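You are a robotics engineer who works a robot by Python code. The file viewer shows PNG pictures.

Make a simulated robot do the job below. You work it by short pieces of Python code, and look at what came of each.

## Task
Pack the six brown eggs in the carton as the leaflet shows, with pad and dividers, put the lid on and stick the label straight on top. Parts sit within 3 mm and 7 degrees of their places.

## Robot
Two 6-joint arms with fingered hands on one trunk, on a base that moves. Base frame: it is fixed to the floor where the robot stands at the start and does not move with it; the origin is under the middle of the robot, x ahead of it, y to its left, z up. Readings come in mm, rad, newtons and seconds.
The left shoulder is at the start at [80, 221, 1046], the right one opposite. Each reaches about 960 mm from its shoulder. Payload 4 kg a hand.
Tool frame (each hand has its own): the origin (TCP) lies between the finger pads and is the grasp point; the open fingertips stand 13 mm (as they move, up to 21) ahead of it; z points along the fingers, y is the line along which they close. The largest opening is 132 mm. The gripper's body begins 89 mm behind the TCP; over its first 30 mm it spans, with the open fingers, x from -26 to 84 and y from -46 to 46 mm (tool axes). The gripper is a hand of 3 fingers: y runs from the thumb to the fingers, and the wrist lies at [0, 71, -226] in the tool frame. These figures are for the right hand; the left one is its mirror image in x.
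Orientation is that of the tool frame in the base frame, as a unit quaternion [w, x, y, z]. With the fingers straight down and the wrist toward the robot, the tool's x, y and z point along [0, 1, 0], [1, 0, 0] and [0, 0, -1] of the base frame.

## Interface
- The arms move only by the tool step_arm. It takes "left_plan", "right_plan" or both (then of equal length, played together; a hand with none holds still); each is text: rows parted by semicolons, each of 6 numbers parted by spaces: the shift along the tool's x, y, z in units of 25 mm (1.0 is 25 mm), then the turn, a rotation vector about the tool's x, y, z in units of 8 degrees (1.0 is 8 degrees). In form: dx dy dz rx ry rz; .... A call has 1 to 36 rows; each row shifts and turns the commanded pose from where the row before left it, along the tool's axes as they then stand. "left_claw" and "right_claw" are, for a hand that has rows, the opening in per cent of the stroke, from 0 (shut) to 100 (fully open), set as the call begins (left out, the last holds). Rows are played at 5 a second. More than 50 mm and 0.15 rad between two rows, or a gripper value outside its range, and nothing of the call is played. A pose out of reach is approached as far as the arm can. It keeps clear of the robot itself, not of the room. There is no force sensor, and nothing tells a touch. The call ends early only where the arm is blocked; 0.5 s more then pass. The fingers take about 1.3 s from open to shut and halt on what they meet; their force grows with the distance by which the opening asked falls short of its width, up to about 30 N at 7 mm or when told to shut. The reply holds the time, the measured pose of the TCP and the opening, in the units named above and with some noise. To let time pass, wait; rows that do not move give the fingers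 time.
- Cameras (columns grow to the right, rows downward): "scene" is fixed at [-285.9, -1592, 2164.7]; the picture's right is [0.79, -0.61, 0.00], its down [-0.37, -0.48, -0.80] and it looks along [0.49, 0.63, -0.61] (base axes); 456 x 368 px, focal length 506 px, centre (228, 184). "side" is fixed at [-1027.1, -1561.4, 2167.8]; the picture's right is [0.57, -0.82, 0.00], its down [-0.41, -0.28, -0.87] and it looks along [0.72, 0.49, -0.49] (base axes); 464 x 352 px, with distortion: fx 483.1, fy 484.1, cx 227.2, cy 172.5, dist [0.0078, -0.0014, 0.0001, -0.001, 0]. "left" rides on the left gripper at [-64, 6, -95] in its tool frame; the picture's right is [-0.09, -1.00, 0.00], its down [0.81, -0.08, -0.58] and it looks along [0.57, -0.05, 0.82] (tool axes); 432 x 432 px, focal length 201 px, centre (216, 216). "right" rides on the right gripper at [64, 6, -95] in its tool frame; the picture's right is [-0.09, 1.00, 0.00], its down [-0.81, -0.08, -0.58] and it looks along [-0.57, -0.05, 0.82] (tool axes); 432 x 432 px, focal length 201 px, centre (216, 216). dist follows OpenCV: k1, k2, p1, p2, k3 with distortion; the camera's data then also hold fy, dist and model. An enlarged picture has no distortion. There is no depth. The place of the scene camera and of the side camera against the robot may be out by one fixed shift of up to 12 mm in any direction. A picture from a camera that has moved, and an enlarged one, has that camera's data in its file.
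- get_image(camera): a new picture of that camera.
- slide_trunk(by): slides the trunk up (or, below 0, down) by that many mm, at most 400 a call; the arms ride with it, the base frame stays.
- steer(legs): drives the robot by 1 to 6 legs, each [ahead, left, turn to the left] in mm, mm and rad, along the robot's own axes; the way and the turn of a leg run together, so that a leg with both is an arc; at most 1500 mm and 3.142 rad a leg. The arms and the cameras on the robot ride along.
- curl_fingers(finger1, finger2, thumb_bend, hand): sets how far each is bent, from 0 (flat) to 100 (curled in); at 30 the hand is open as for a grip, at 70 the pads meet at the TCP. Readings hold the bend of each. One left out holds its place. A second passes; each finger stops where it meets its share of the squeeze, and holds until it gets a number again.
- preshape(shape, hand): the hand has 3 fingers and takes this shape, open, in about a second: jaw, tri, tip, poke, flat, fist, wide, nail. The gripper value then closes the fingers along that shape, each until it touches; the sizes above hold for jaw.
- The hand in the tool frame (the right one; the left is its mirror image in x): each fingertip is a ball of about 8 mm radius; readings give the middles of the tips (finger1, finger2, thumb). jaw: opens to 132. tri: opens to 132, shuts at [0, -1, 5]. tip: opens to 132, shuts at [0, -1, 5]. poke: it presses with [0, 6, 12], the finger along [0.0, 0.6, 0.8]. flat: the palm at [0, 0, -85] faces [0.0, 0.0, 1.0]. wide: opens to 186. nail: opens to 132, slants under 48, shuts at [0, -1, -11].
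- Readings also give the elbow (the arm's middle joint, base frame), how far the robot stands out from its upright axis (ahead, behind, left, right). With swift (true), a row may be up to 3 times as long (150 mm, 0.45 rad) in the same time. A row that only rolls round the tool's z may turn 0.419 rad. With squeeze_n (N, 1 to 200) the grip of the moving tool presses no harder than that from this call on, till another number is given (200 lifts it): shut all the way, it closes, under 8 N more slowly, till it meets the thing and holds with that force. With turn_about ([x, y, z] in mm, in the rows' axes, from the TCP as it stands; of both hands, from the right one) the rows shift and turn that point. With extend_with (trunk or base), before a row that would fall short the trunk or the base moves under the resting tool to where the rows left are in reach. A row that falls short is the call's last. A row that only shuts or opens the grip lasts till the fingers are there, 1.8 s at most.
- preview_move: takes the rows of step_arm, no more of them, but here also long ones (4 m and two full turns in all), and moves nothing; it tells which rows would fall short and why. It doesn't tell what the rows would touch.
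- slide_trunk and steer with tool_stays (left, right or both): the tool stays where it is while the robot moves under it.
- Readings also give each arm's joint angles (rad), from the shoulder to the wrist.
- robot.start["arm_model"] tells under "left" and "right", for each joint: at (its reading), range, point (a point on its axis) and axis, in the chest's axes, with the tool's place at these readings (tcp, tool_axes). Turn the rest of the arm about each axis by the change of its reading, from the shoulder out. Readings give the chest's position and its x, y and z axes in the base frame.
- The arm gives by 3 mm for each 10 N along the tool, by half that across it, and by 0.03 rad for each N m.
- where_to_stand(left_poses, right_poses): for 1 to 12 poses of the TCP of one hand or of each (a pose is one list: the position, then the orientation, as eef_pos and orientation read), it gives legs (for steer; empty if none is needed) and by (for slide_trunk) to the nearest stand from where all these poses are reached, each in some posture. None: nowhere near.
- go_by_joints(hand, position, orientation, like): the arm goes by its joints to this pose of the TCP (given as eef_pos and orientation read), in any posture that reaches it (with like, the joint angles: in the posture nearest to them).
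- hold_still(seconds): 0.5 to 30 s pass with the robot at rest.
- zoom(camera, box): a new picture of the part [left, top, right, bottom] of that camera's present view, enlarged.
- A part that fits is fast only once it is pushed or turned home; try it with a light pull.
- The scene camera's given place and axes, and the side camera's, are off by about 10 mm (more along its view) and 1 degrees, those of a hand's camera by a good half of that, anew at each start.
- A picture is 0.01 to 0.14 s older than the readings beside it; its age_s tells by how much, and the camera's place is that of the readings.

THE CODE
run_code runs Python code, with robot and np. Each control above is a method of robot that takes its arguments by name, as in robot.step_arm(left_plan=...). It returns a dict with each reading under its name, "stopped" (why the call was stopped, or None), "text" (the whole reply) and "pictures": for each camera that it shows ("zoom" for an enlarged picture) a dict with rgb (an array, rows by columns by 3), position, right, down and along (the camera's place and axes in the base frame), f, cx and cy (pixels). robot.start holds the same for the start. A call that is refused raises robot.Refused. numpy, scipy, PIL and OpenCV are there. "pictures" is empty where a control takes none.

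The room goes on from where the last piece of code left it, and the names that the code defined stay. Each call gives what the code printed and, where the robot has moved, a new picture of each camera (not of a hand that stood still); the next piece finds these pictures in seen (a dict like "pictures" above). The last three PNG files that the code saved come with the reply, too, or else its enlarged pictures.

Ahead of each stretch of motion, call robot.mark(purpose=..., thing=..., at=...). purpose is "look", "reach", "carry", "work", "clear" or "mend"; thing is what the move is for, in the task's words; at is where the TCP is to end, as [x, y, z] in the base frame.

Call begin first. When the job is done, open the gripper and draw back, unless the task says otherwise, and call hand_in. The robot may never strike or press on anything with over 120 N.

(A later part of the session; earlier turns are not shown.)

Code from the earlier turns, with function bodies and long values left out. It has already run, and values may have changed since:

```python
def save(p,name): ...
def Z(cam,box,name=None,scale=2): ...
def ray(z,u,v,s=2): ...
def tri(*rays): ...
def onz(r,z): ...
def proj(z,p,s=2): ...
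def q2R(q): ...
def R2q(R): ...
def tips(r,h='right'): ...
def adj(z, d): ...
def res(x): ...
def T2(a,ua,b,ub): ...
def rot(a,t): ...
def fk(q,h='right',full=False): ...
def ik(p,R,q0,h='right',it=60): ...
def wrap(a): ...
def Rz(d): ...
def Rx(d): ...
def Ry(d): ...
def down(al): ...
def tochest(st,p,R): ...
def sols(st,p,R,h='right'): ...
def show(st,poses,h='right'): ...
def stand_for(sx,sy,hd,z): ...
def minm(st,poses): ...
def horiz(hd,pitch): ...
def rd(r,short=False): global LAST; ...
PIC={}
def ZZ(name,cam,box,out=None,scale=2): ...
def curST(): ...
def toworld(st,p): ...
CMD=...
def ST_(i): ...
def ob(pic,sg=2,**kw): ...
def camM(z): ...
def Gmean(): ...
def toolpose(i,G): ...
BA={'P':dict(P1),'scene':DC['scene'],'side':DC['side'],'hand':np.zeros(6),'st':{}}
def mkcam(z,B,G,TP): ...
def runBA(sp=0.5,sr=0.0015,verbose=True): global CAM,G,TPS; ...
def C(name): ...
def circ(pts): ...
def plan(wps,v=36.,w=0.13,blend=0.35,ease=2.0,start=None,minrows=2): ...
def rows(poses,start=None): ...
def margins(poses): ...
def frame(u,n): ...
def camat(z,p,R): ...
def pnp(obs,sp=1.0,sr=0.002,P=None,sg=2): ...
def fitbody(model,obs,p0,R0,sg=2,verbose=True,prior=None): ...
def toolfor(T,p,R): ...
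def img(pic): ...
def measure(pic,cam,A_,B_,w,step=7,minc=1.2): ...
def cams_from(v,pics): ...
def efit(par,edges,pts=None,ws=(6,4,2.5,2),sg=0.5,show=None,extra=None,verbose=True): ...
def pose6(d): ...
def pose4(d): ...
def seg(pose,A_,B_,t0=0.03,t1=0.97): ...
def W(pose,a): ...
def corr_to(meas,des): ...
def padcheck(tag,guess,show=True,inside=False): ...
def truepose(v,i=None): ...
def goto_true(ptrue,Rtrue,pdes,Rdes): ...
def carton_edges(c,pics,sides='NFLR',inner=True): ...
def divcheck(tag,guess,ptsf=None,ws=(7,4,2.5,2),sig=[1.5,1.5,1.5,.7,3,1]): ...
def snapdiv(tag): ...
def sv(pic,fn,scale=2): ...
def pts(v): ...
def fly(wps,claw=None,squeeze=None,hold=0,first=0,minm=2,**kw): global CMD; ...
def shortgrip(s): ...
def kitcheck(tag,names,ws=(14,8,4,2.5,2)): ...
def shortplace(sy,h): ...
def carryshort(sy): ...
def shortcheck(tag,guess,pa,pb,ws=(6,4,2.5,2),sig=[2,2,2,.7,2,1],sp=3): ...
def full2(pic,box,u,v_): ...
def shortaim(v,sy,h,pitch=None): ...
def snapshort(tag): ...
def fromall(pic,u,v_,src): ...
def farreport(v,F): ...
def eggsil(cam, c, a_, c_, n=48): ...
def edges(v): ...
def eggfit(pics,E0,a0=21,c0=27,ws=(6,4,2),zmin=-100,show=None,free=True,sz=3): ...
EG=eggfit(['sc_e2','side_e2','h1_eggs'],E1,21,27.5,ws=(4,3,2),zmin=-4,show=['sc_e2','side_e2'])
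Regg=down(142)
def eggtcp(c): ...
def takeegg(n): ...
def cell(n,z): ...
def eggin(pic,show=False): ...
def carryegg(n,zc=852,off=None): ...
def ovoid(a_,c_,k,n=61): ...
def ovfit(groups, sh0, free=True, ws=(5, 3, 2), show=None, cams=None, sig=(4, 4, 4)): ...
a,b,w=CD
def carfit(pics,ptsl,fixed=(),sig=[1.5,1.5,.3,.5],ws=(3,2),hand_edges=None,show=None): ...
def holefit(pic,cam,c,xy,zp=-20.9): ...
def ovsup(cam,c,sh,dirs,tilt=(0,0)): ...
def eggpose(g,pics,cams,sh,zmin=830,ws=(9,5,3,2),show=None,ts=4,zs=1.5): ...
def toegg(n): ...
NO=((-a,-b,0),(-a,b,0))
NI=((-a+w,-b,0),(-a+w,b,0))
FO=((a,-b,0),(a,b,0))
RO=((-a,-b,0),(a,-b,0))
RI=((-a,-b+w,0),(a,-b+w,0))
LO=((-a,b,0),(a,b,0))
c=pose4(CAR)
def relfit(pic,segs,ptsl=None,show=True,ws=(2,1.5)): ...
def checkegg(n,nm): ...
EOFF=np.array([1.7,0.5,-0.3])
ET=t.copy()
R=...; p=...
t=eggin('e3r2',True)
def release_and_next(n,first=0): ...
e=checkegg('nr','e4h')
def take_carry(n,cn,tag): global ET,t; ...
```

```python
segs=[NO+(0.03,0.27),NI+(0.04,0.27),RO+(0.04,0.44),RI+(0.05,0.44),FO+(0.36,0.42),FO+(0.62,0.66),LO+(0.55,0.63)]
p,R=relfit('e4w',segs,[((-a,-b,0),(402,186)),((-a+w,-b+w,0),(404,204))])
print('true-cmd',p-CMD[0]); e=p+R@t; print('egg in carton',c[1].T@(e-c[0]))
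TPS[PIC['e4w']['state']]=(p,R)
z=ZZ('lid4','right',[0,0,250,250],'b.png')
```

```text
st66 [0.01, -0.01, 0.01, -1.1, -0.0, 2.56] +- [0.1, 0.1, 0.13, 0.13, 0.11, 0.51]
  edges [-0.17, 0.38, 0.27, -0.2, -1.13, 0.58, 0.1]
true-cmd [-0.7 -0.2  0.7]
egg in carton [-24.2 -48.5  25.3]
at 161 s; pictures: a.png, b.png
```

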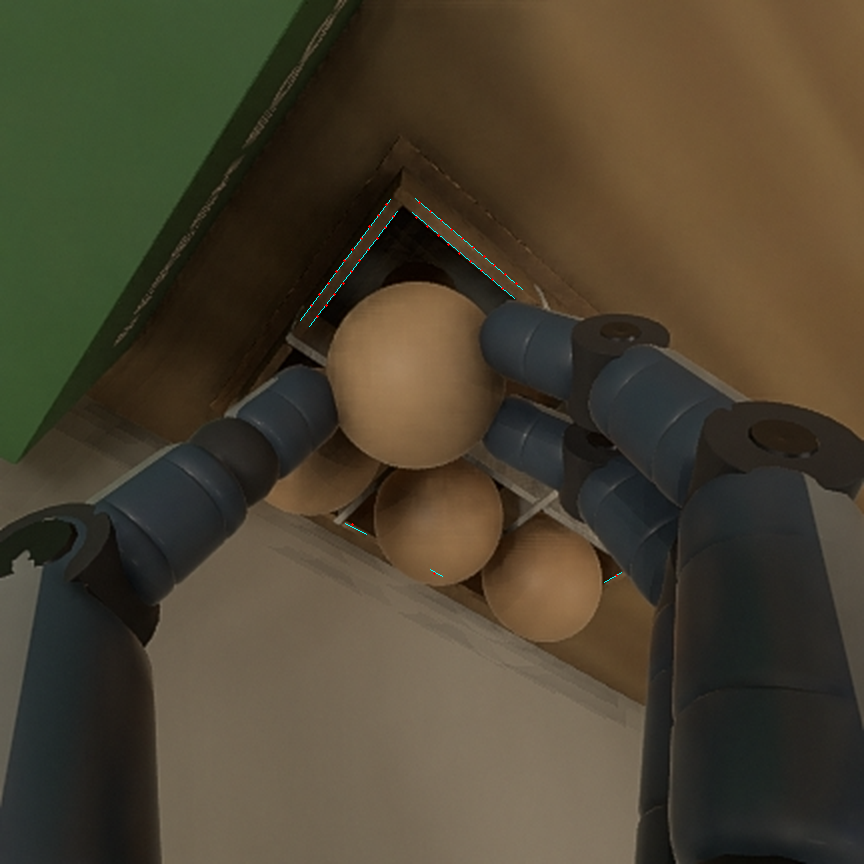

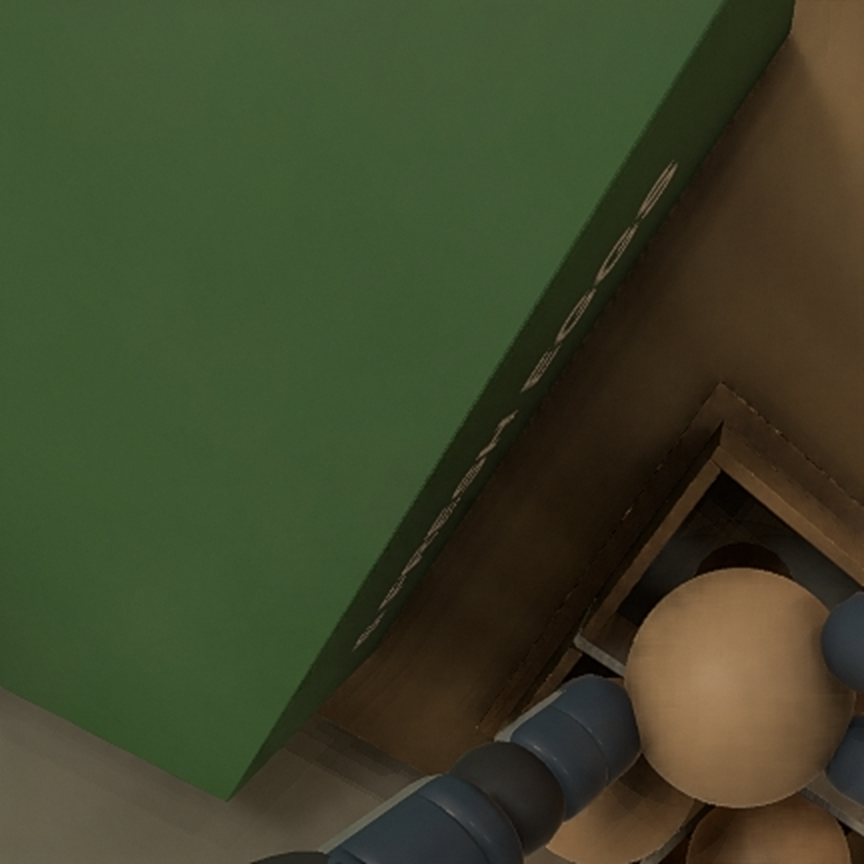

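```python
def seat(d,tag,z=849.0):
    tg=CMD[0]+c[1]@np.array([d[0],d[1],0]); tg[2]=z
    r=fly([(tg+[0,0,5],Regg,10),(tg,Regg,4)])
    ZZ(tag+'s','right',[120,110,310,300]); return eggin(tag+'s',False)
t=seat((0,0.1),'e4')
```

```text
t 162.1 stopped None p [899.7, -162.7, 849.7] alpha 142.1 z [-0.002, -0.001, -1.0] w 30.3
 q [-5.0, 3.0, 0.0, 81.0, -38.0, -69.0, -107.0] tips [[12.0, 22.6, 5.5], [-12.2, 23.0, 5.3], [-0.1, -24.4, 4.1]] bend [61.0, 61.0, 60.0] chest [333.4, -110.8, 1520.4] base [330.9, -111.8, 0.363]
 err [-1.5  0.2  0.7] [-0.05, 0.1, 0.05] rows 5 margin (44, 4)
a,c [21.0, 23.1] n 43 med 0.06986001904921753
egg in tool [-0.6  0.  14. ]
at 162 s; pictures: scene, right, side, 392_zoom.png
```

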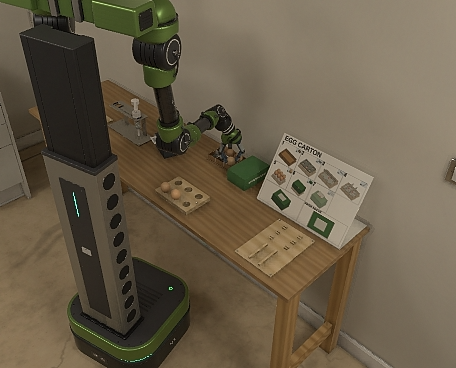

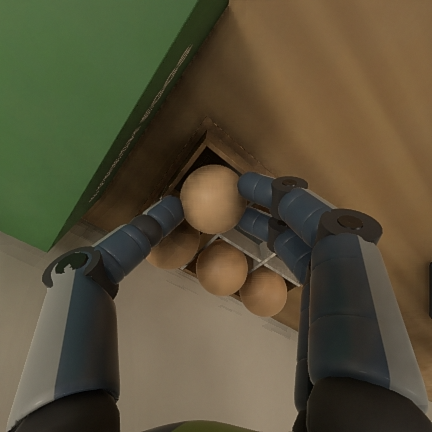

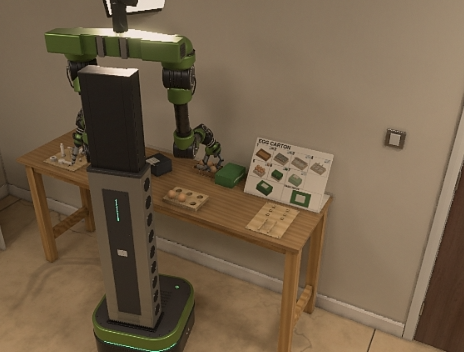

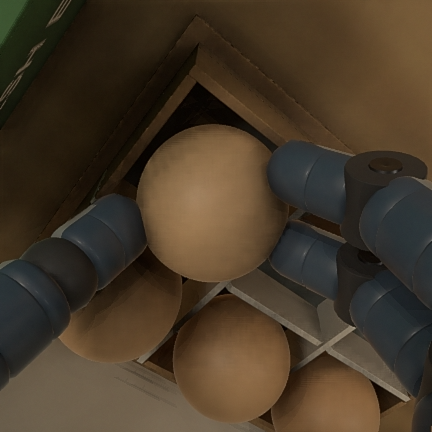

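```python
r=release_and_next('nm',first=1)
e=checkegg('nm','e5h')
z=ZZ('e4ss','scene',[200,130,260,178],'b.png')
```

```text
t 164.6 stopped None p [900.1, -163.0, 889.1] alpha 142.1 z [-0.002, -0.001, -1.0] w 47.7
 q [-4.0, 3.0, 0.0, 89.0, -37.0, -74.0, -112.0] tips [[11.9, 32.1, 5.3], [-11.6, 31.9, 5.2], [0.1, -33.1, 3.7]] bend [56.0, 56.0, 55.0] chest [333.9, -110.8, 1520.4] base [330.9, -111.8, 0.363]
 err [-1.1 -0.1 -0.9] [-0.05, 0.1, 0.05] rows 6 margin (41, 4)
t 168.4 stopped None p [569.7, -206.7, 878.7] alpha 142.1 z [-0.002, -0.001, -1.0] w 47.7
 q [-56.0, -38.0, 0.0, 118.0, -36.0, -98.0, -64.0] tips [[11.9, 32.1, 5.3], [-11.6, 31.9, 5.2], [0.1, -33.1, 3.7]] bend [56.0, 56.0, 55.0] chest [331.2, -111.9, 1520.1] base [330.9, -111.8, 0.363]
 err [-1.6  1.5  0.4] [-0.05, 0.1, 0.05] rows 13 margin (17, 4)
a,c [21.0, 23.1] n 48 med 0.08882079689143445
[ 571.  -208.   837.6] expected [ 570.7 -207.7  837.6]
at 168 s; pictures: scene, right, side, a.png, b.png
```

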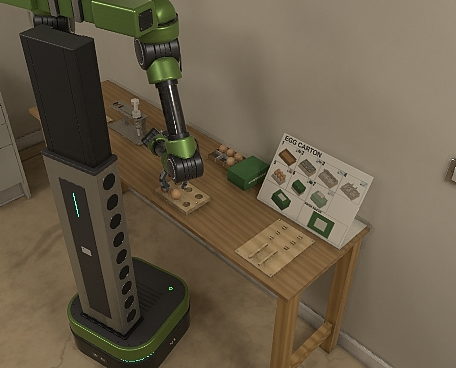

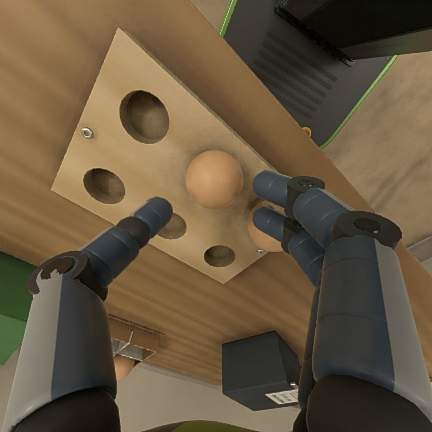

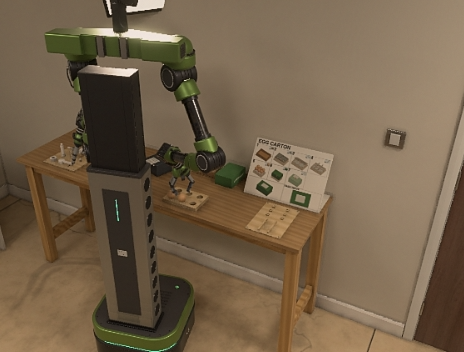

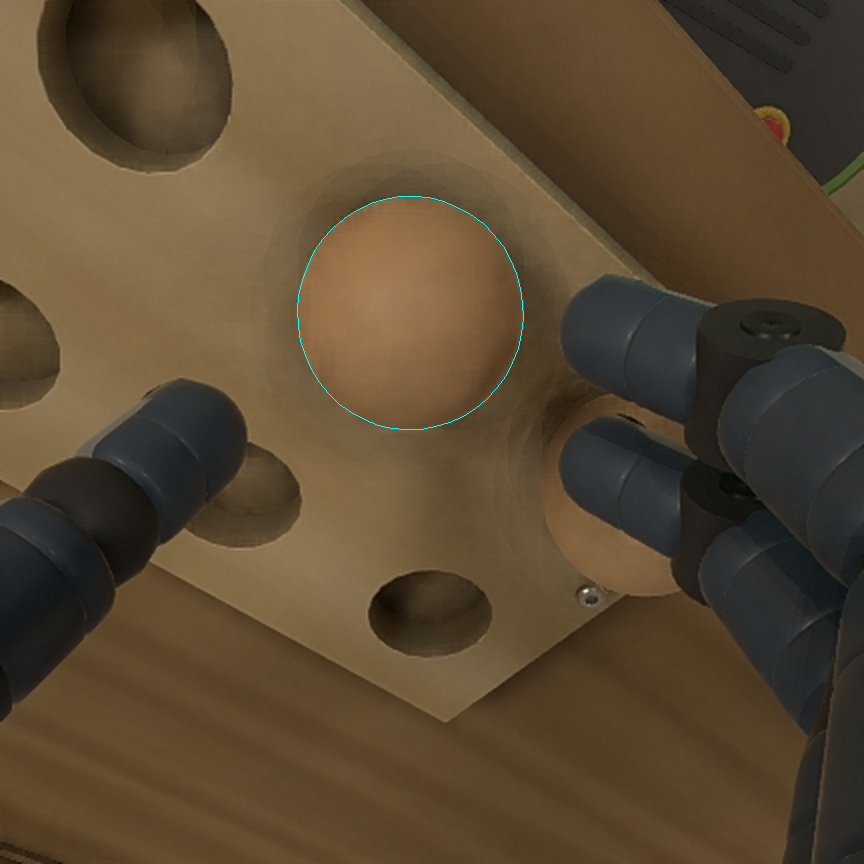

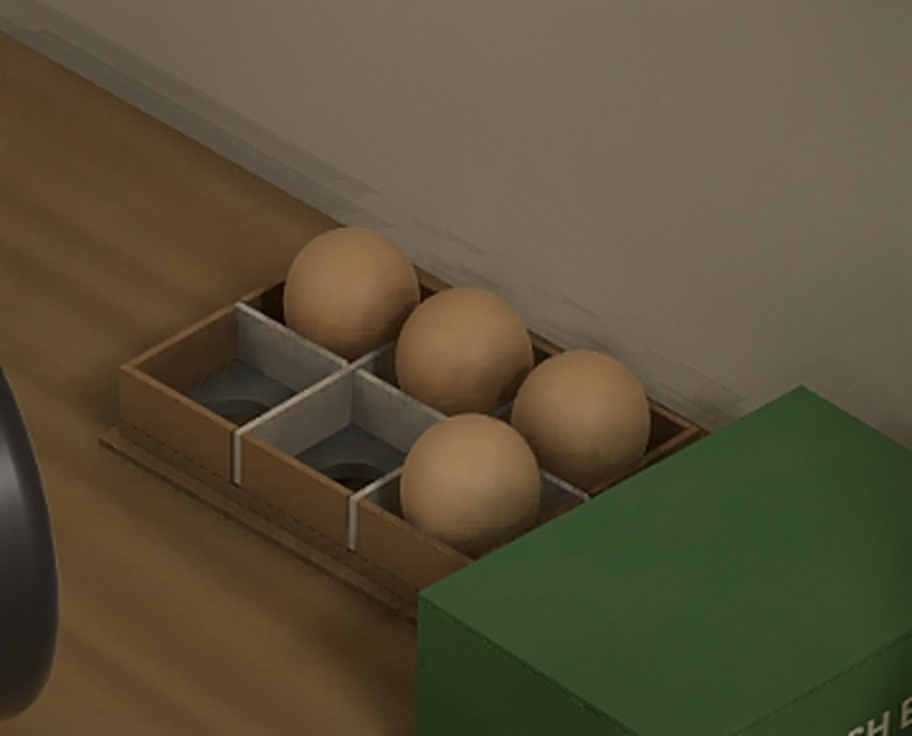

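```python
take_carry('nm','nm','e5')
segs=[NO+(0.02,0.08),NO+(0.36,0.60),NI+(0.37,0.60),RO+(0.02,0.1),RO+(0.55,0.6),FO+(0.63,0.68)]
p,R=relfit('e5w',segs,None,ws=(3,2))
print('true-cmd',p-CMD[0]); e=p+R@t; print('egg in carton',c[1].T@(e-c[0]))
```

```text
t 169.8 stopped None p [570.5, -208.0, 852.3] alpha 142.1 z [-0.002, -0.001, -1.0] w 47.7
 q [-56.0, -37.0, 0.0, 113.0, -36.0, -94.0, -62.0] tips [[11.9, 32.1, 5.3], [-11.6, 31.9, 5.2], [0.1, -33.1, 3.7]] bend [56.0, 56.0, 55.0] chest [331.2, -112.0, 1520.1] base [330.9, -111.8, 0.363]
 err [-0.8  0.2 -0. ] [-0.05, 0.1, 0.05] rows 5 margin (18, 4)
t 171.5 stopped None p [570.7, -207.9, 852.1] alpha 142.1 z [-0.002, -0.001, -1.0] w 32.0
 q [-56.0, -37.0, 0.0, 113.0, -36.0, -94.0, -62.0] tips [[12.6, 23.6, 5.8], [-12.4, 22.8, 5.2], [0.5, -25.3, 4.4]] bend [60.0, 61.0, 60.0] chest [331.2, -112.0, 1520.1] base [330.9, -111.8, 0.363]
 err [-0.6  0.3 -0.2] [-0.05, 0.1, 0.05] rows 1 margin (21, 4)
a,c [21.0, 23.1] n 44 med 0.06552752361183616
egg in tool [-0.8  0.2 13.5]
t 175.6 stopped None p [893.9, -114.1, 867.2] alpha 142.1 z [-0.002, -0.001, -1.0] w 31.2
 q [-11.0, 6.0, 0.0, 81.0, -39.0, -75.0, -104.0] tips [[12.2, 22.5, 5.4], [-12.4, 22.8, 5.2], [0.5, -25.3, 4.4]] bend [61.0, 61.0, 60.0] chest [333.8, -110.0, 1519.5] base [330.9, -111.8, 0.363]
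 err [-0.7  0.8 -0.3] [-0.05, 0.1, 0.05] rows 18 margin (19, 4)
a,c [21.0, 23.1] n 42 med 0.11244922296832373
egg in tool [-0.7 -0.  13.7]
  st72 [0.01, -0.01, -0.01, -1.24, 0.36, 2.8] +- [0.1, 0.1, 0.1, 0.22, 0.25, 0.83]
  edges [0.08, -0.45, 0.09, 0.12, 0.14, -0.3]
true-cmd [-1.4  0.3  3. ]
egg in carton [-24.7   0.5  27.4]
at 176 s; pictures: scene, right, side, b.png, a.png
```

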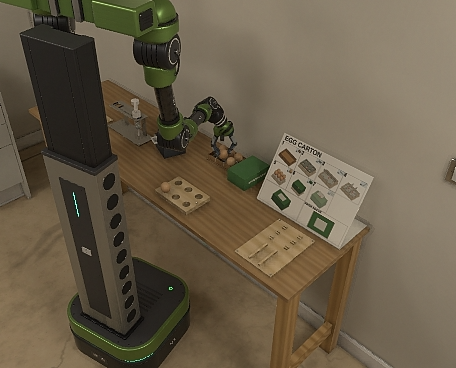

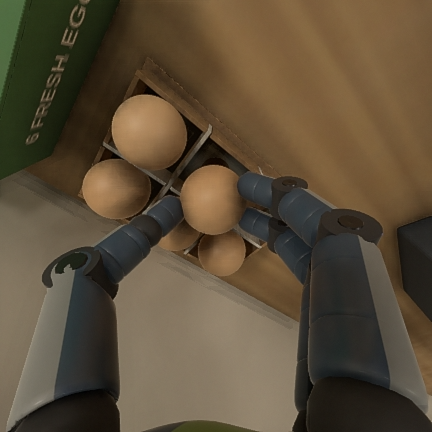

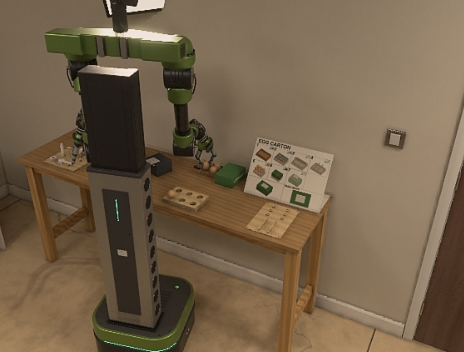

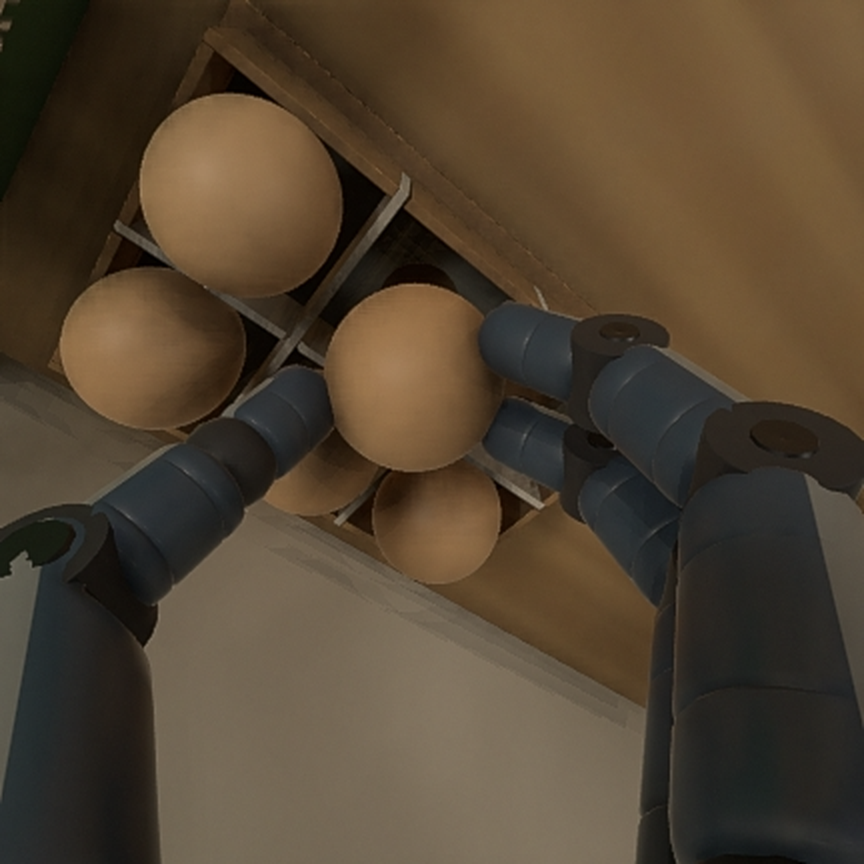

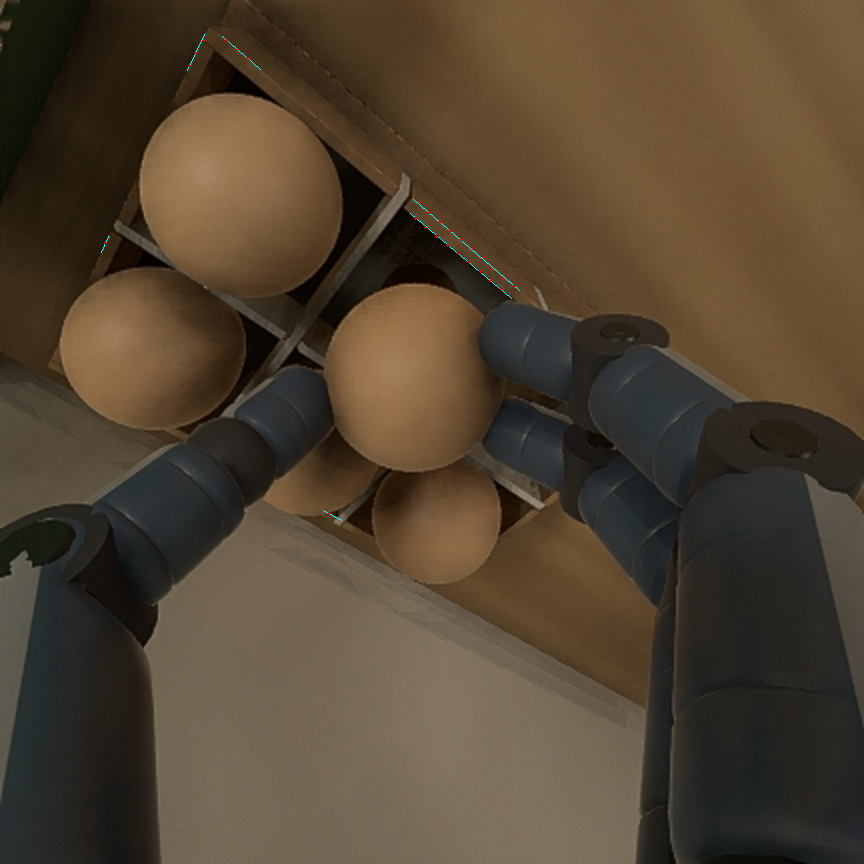

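```python
t=seat((0,-0.2),'e5',z=848.3)
```

```text
t 177.1 stopped None p [893.9, -114.0, 849.0] alpha 142.1 z [-0.002, -0.001, -1.0] w 31.2
 q [-11.0, 6.0, 0.0, 77.0, -39.0, -72.0, -102.0] tips [[12.2, 22.5, 5.4], [-12.4, 22.8, 5.2], [0.5, -25.3, 4.4]] bend [61.0, 61.0, 60.0] chest [333.3, -110.1, 1519.6] base [330.9, -111.8, 0.363]
 err [-0.7  1.1  0.7] [-0.05, 0.1, 0.05] rows 5 margin (41, 4)
a,c [21.0, 23.1] n 42 med 0.0886831507783245
egg in tool [-0.7 -0.1 13.4]
at 177 s; pictures: scene, right, side, 407_zoom.png
```

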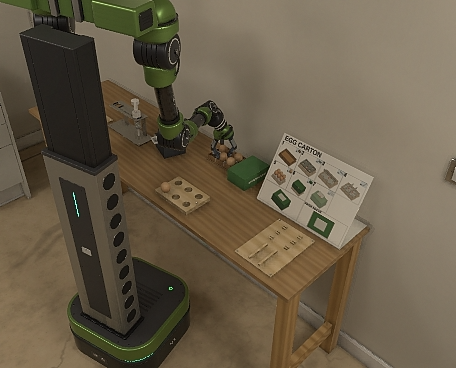

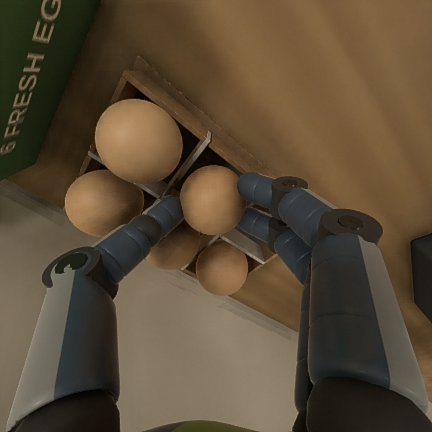

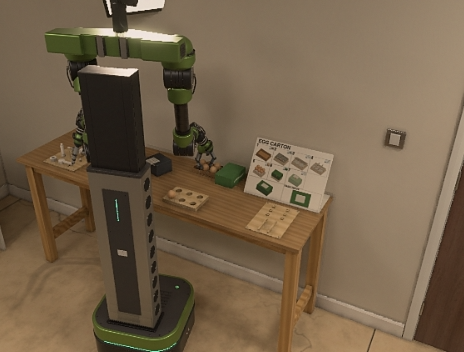

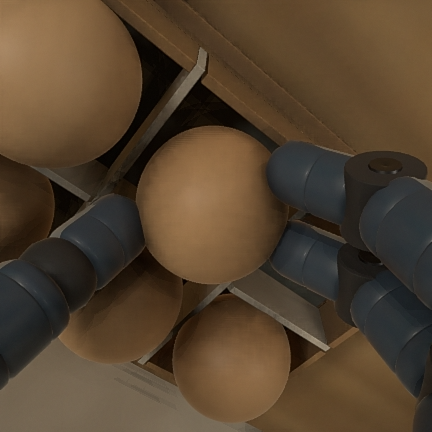

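```python
r=release_and_next('nl',first=1)
e=checkegg('nl','e6h')
z=ZZ('e5ss','scene',[200,130,260,178],'b.png')
```

```text
t 180.2 stopped None p [893.7, -112.0, 889.4] alpha 142.1 z [-0.002, -0.001, -1.0] w 47.6
 q [-11.0, 5.0, 0.0, 85.0, -38.0, -78.0, -106.0] tips [[12.1, 31.0, 5.1], [-12.1, 31.9, 4.7], [0.5, -33.2, 3.7]] bend [56.0, 56.0, 55.0] chest [333.7, -110.1, 1519.5] base [330.9, -111.8, 0.363]
 err [-0.9  3.1 -0.6] [-0.05, 0.1, 0.05] rows 6 margin (38, 4)
t 183.9 stopped None p [564.3, -140.6, 878.5] alpha 142.1 z [-0.002, -0.001, -1.0] w 47.6
 q [-62.0, -28.0, 0.0, 113.0, -35.0, -105.0, -62.0] tips [[12.1, 31.0, 5.1], [-12.1, 31.9, 4.7], [0.5, -33.2, 3.7]] bend [56.0, 56.0, 55.0] chest [331.6, -111.9, 1520.4] base [330.9, -111.8, 0.363]
 err [ 0.3  2.9 -0.2] [-0.05, 0.1, 0.05] rows 13 margin (9, 4)
a,c [21.0, 23.1] n 48 med 0.08793255453790405
[ 563.  -144.5  838. ] expected [ 563.4 -143.   838. ]
at 184 s; pictures: scene, right, side, a.png, b.png
```

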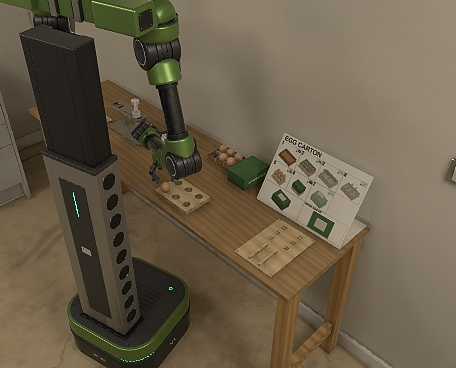

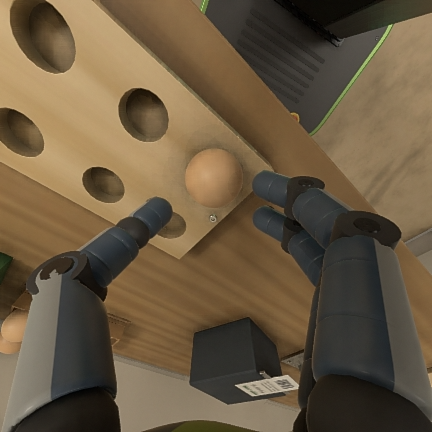

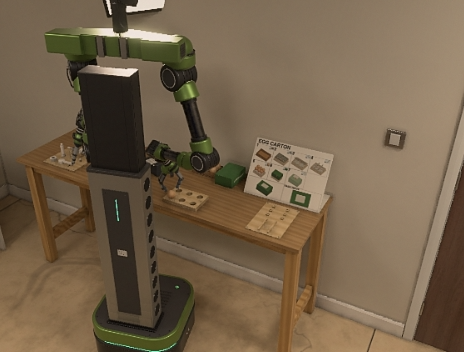

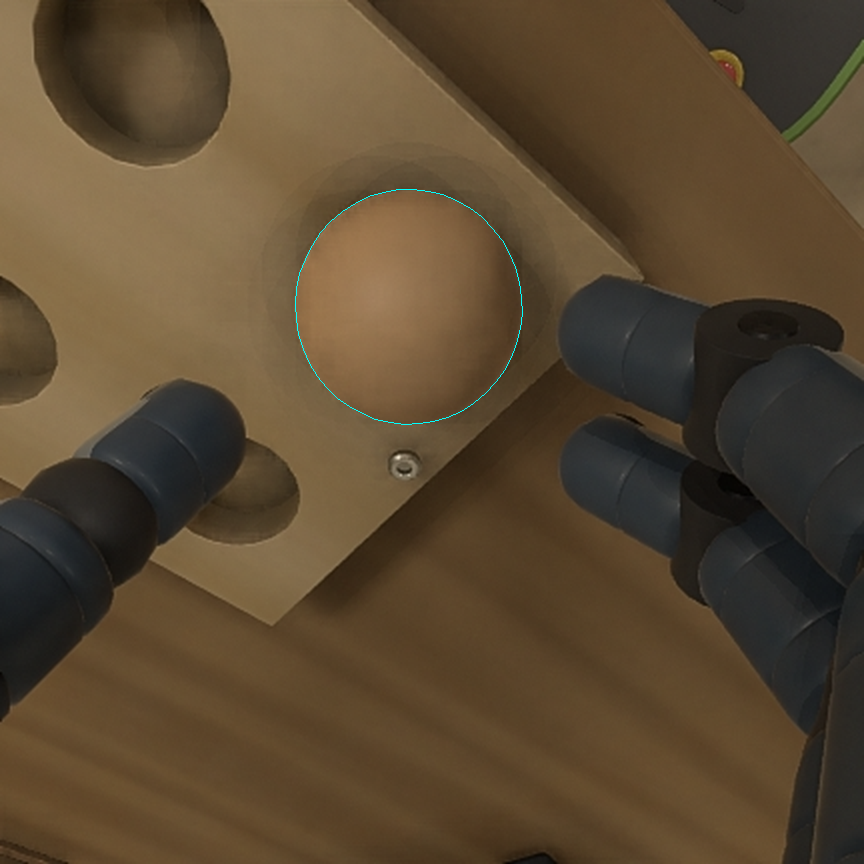

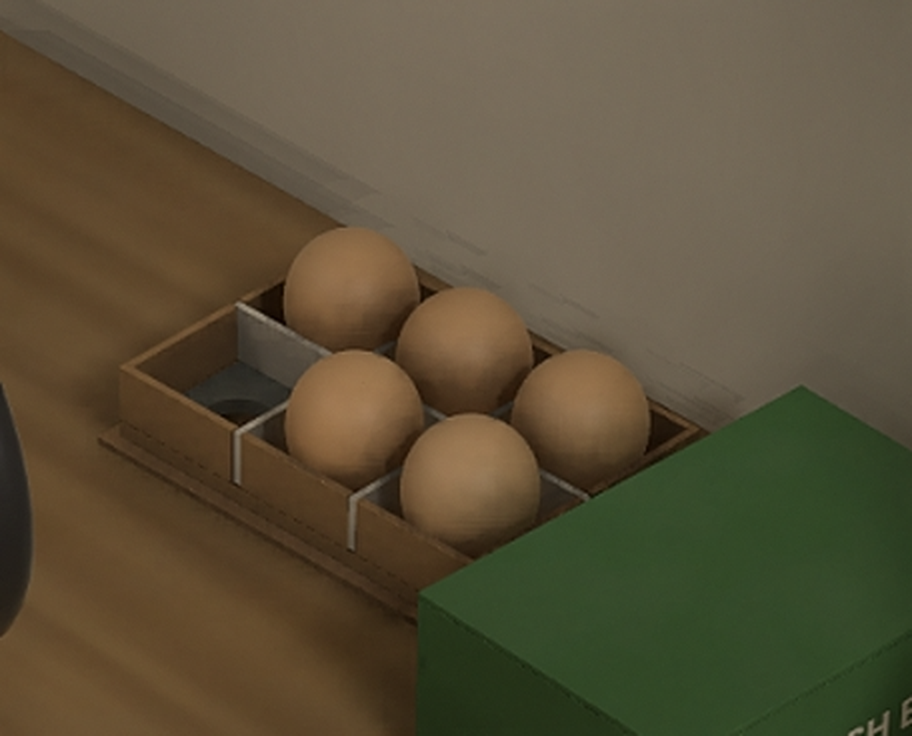

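```python
z=ZZ('labA','right',[185,305,315,432],'c.png'); TPS[PIC['labA']['state']]=(CMD[0]+[0,1.2,0],CMD[1].copy())
EOFF=np.array([1.4,-0.4,-0.3])
r=takeegg('nl')
z=ZZ('e6g','right',[120,110,310,300]); t=eggin('e6g',False)
z=ZZ('labB','right',[185,325,315,432],'a.png')
assert 28<r['right_gripper_width']<35 and np.linalg.norm(t-[-.5,.5,14.7])<2.5
ET=t.copy()
robot.mark(purpose='carry',thing='brown egg',at=[round(float(v),1) for v in cell('nl',849)])
r=carryegg('nl',zc=854)
z=ZZ('e6c','right',[120,110,310,300]); t=eggin('e6c',False)
z=ZZ('e6w','right',[60,60,380,380],'b.png')
```

```text
t 185.3 stopped None p [563.7, -144.5, 852.6] alpha 142.1 z [-0.002, -0.001, -1.0] w 47.6
 q [-62.0, -28.0, 0.0, 109.0, -34.0, -102.0, -60.0] tips [[12.1, 31.0, 5.1], [-12.1, 31.9, 4.7], [0.5, -33.2, 3.7]] bend [56.0, 56.0, 55.0] chest [331.6, -112.0, 1520.4] base [330.9, -111.8, 0.363]
 err [-0.  -0.1 -0.1] [-0.05, 0.1, 0.05] rows 5 margin (10, 4)
t 186.8 stopped None p [563.7, -144.7, 852.6] alpha 142.1 z [-0.002, -0.001, -1.0] w 31.9
 q [-62.0, -28.0, 0.0, 109.0, -34.0, -102.0, -60.0] tips [[12.9, 23.0, 5.1], [-11.9, 23.5, 5.0], [-0.2, -25.3, 3.8]] bend [61.0, 61.0, 60.0] chest [331.7, -112.0, 1520.4] base [330.9, -111.8, 0.363]
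 err [-0.  -0.3 -0.1] [-0.05, 0.1, 0.05] rows 1 margin (13, 4)
a,c [21.0, 23.1] n 41 med 0.0833684647061478
egg in tool [-1.3 -0.2 13.9]
t 191.2 stopped None p [887.9, -66.7, 866.0] alpha 142.1 z [-0.002, -0.001, -1.0] w 31.6
 q [-17.0, 9.0, 0.0, 76.0, -40.0, -78.0, -98.0] tips [[12.2, 22.6, 4.4], [-11.9, 23.5, 5.0], [-0.2, -25.3, 3.8]] bend [61.0, 61.0, 60.0] chest [333.8, -109.9, 1519.4] base [330.9, -111.8, 0.363]
 err [ 0.5  0.4 -1.9] [-0.05, 0.1, 0.05] rows 18 margin (11, 4)
a,c [21.0, 23.1] n 41 med 0.12177892646634418
egg in tool [-1.4 -0.  14.5]
at 191 s; pictures: scene, right, side, c.png, a.png, b.png
```

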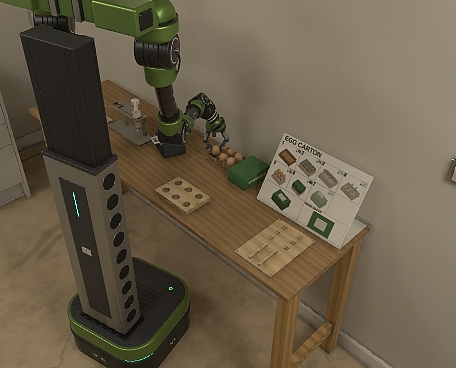

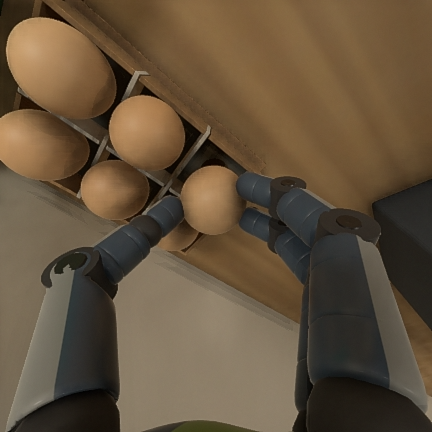

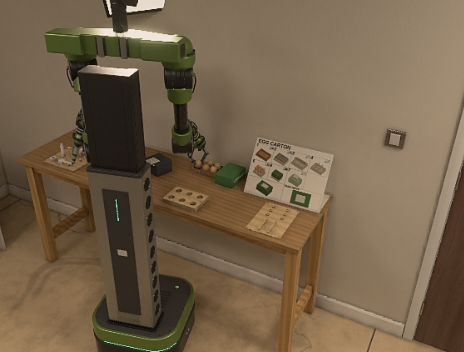

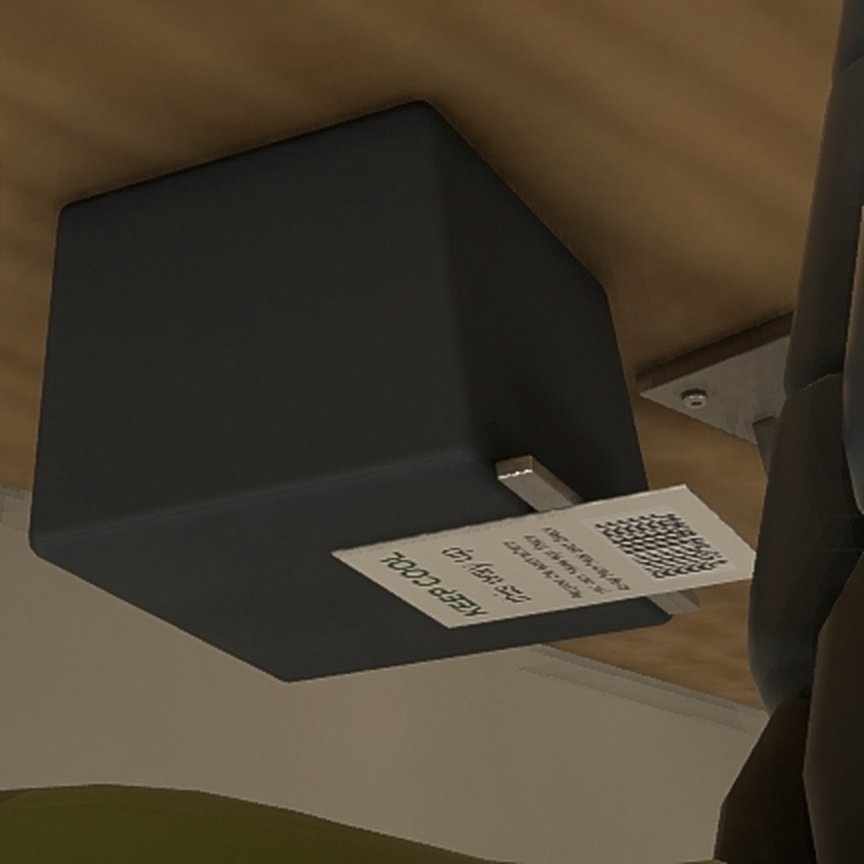

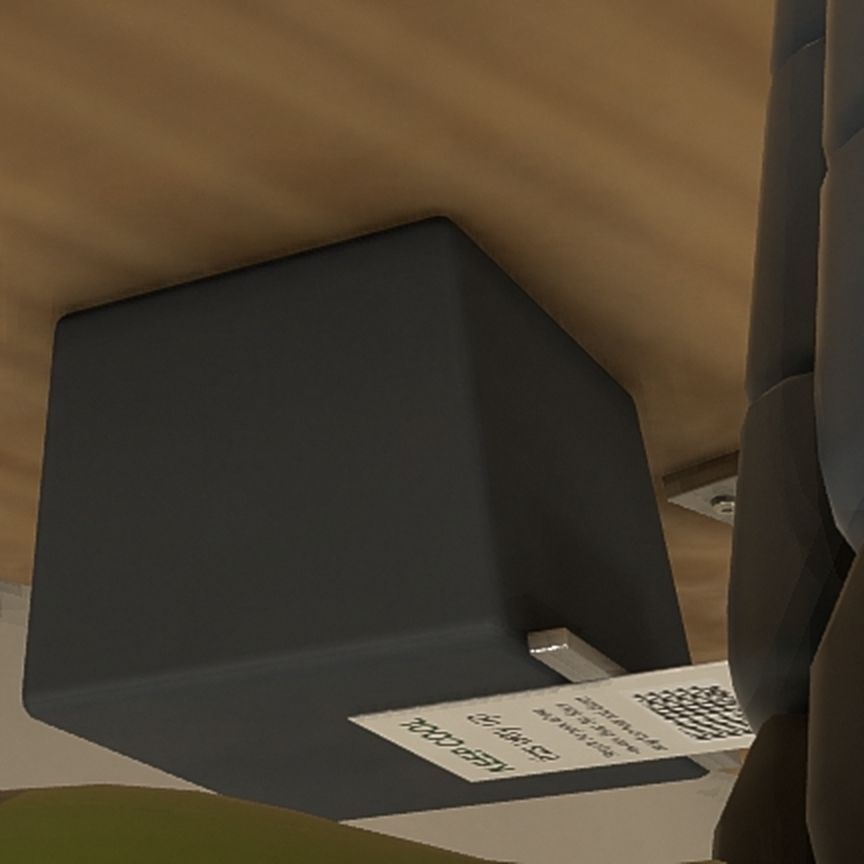

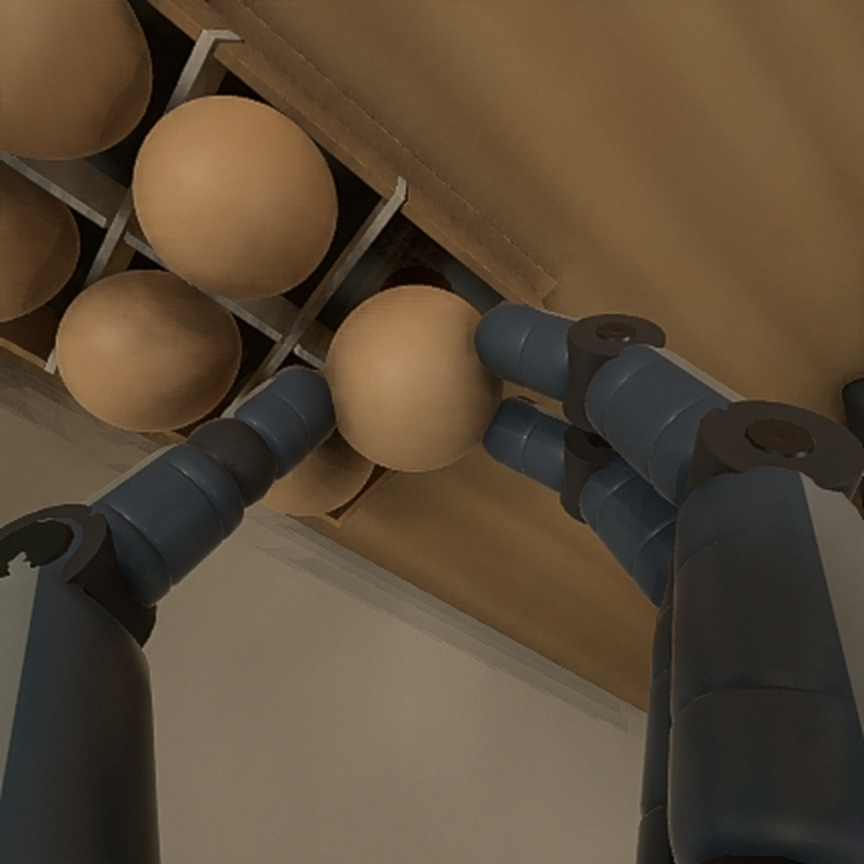

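```python
segs=[NO+(0.36,0.60),NI+(0.37,0.42),NO+(0.70,0.92),NI+(0.70,0.92),FO+(0.24,0.30),FO+(0.60,0.66),LO+(0.68,0.97)]
p,R=relfit('e6w',segs,[((a,b,0),(338,527)),((-a,24.2,0),(402,193))],ws=(2,1.5))
print('true-cmd',p-CMD[0]); e=p+R@t; ec=c[1].T@(e-c[0]); print('egg in carton',ec)
d=np.array([-24.5,48.5])-ec[:2]; assert np.linalg.norm(d)<1.5
t=seat(d*0.7,'e6',z=849.0)
```

```text
st78 [0.01, 0.01, -0.17, -1.62, 0.56, 0.59] +- [0.1, 0.1, 0.11, 0.11, 0.29, 0.38]
  edges [0.45, -0.21, 0.46, -0.28, -0.07, 0.18, -0.14]
true-cmd [-1.2  0.2 -1.1]
egg in carton [-24.7  49.1  22.9]
t 192.4 stopped None p [886.4, -66.7, 850.0] alpha 142.1 z [-0.002, -0.001, -1.0] w 32.0
 q [-17.0, 10.0, 0.0, 73.0, -40.0, -75.0, -96.0] tips [[12.2, 22.6, 4.4], [-11.9, 23.5, 5.0], [0.0, -23.5, 3.7]] bend [61.0, 61.0, 60.0] chest [333.7, -109.9, 1519.4] base [330.9, -111.8, 0.363]
 err [-1.3  0.8  1. ] [-0.05, 0.1, 0.05] rows 5 margin (38, 4)
a,c [21.0, 23.1] n 41 med 0.08843960719984627
egg in tool [-1.3  0.2 14. ]
at 192 s; pictures: scene, right, side, a.png
```

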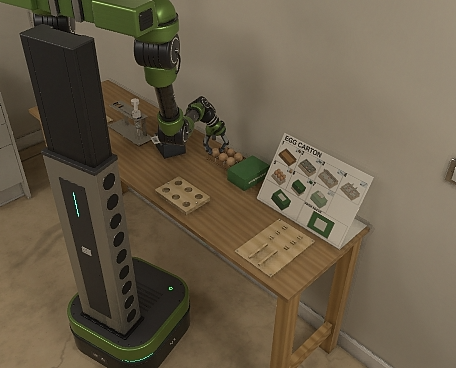

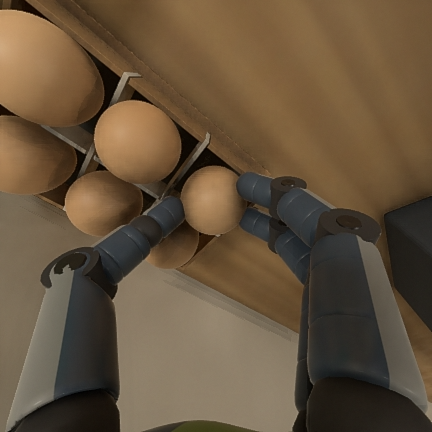

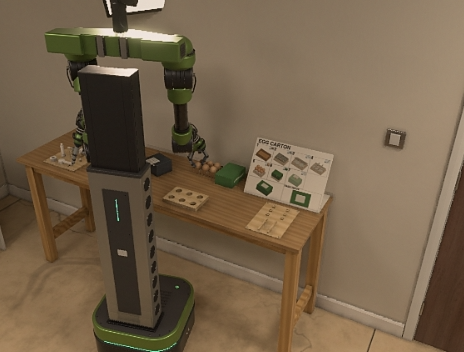

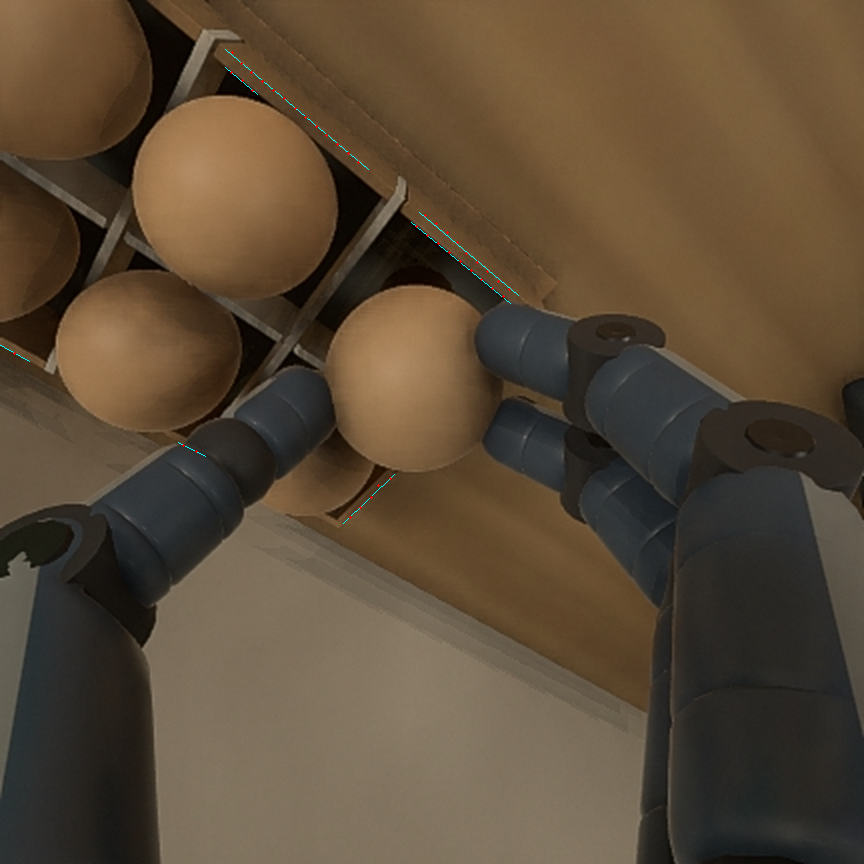

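```python
z=ZZ('lidS','scene',[220,146,276,200],'a.png'); z=ZZ('lidD','side',[205,152,257,196],'b.png')
print({k:np.round(v,1).tolist() for k,v in BA['P'].items() if 'lid' in k})
z=ZZ('leafS','scene',[255,128,380,250],'c.png')
```

```text
{'lid_top_nl': [829.9, -225.6, 861.1], 'lid_top_nr': [839.0, -332.5, 861.1], 'lid_top_fr': [993.7, -320.1, 861.1], 'lid_top_fl': [985.3, -213.8, 861.1], 'lid_bot_nr': [838.9, -332.5, 800.2], 'lid_bot_nl': [830.0, -225.6, 800.2]}
at 192 s; pictures: a.png, b.png, c.png
```

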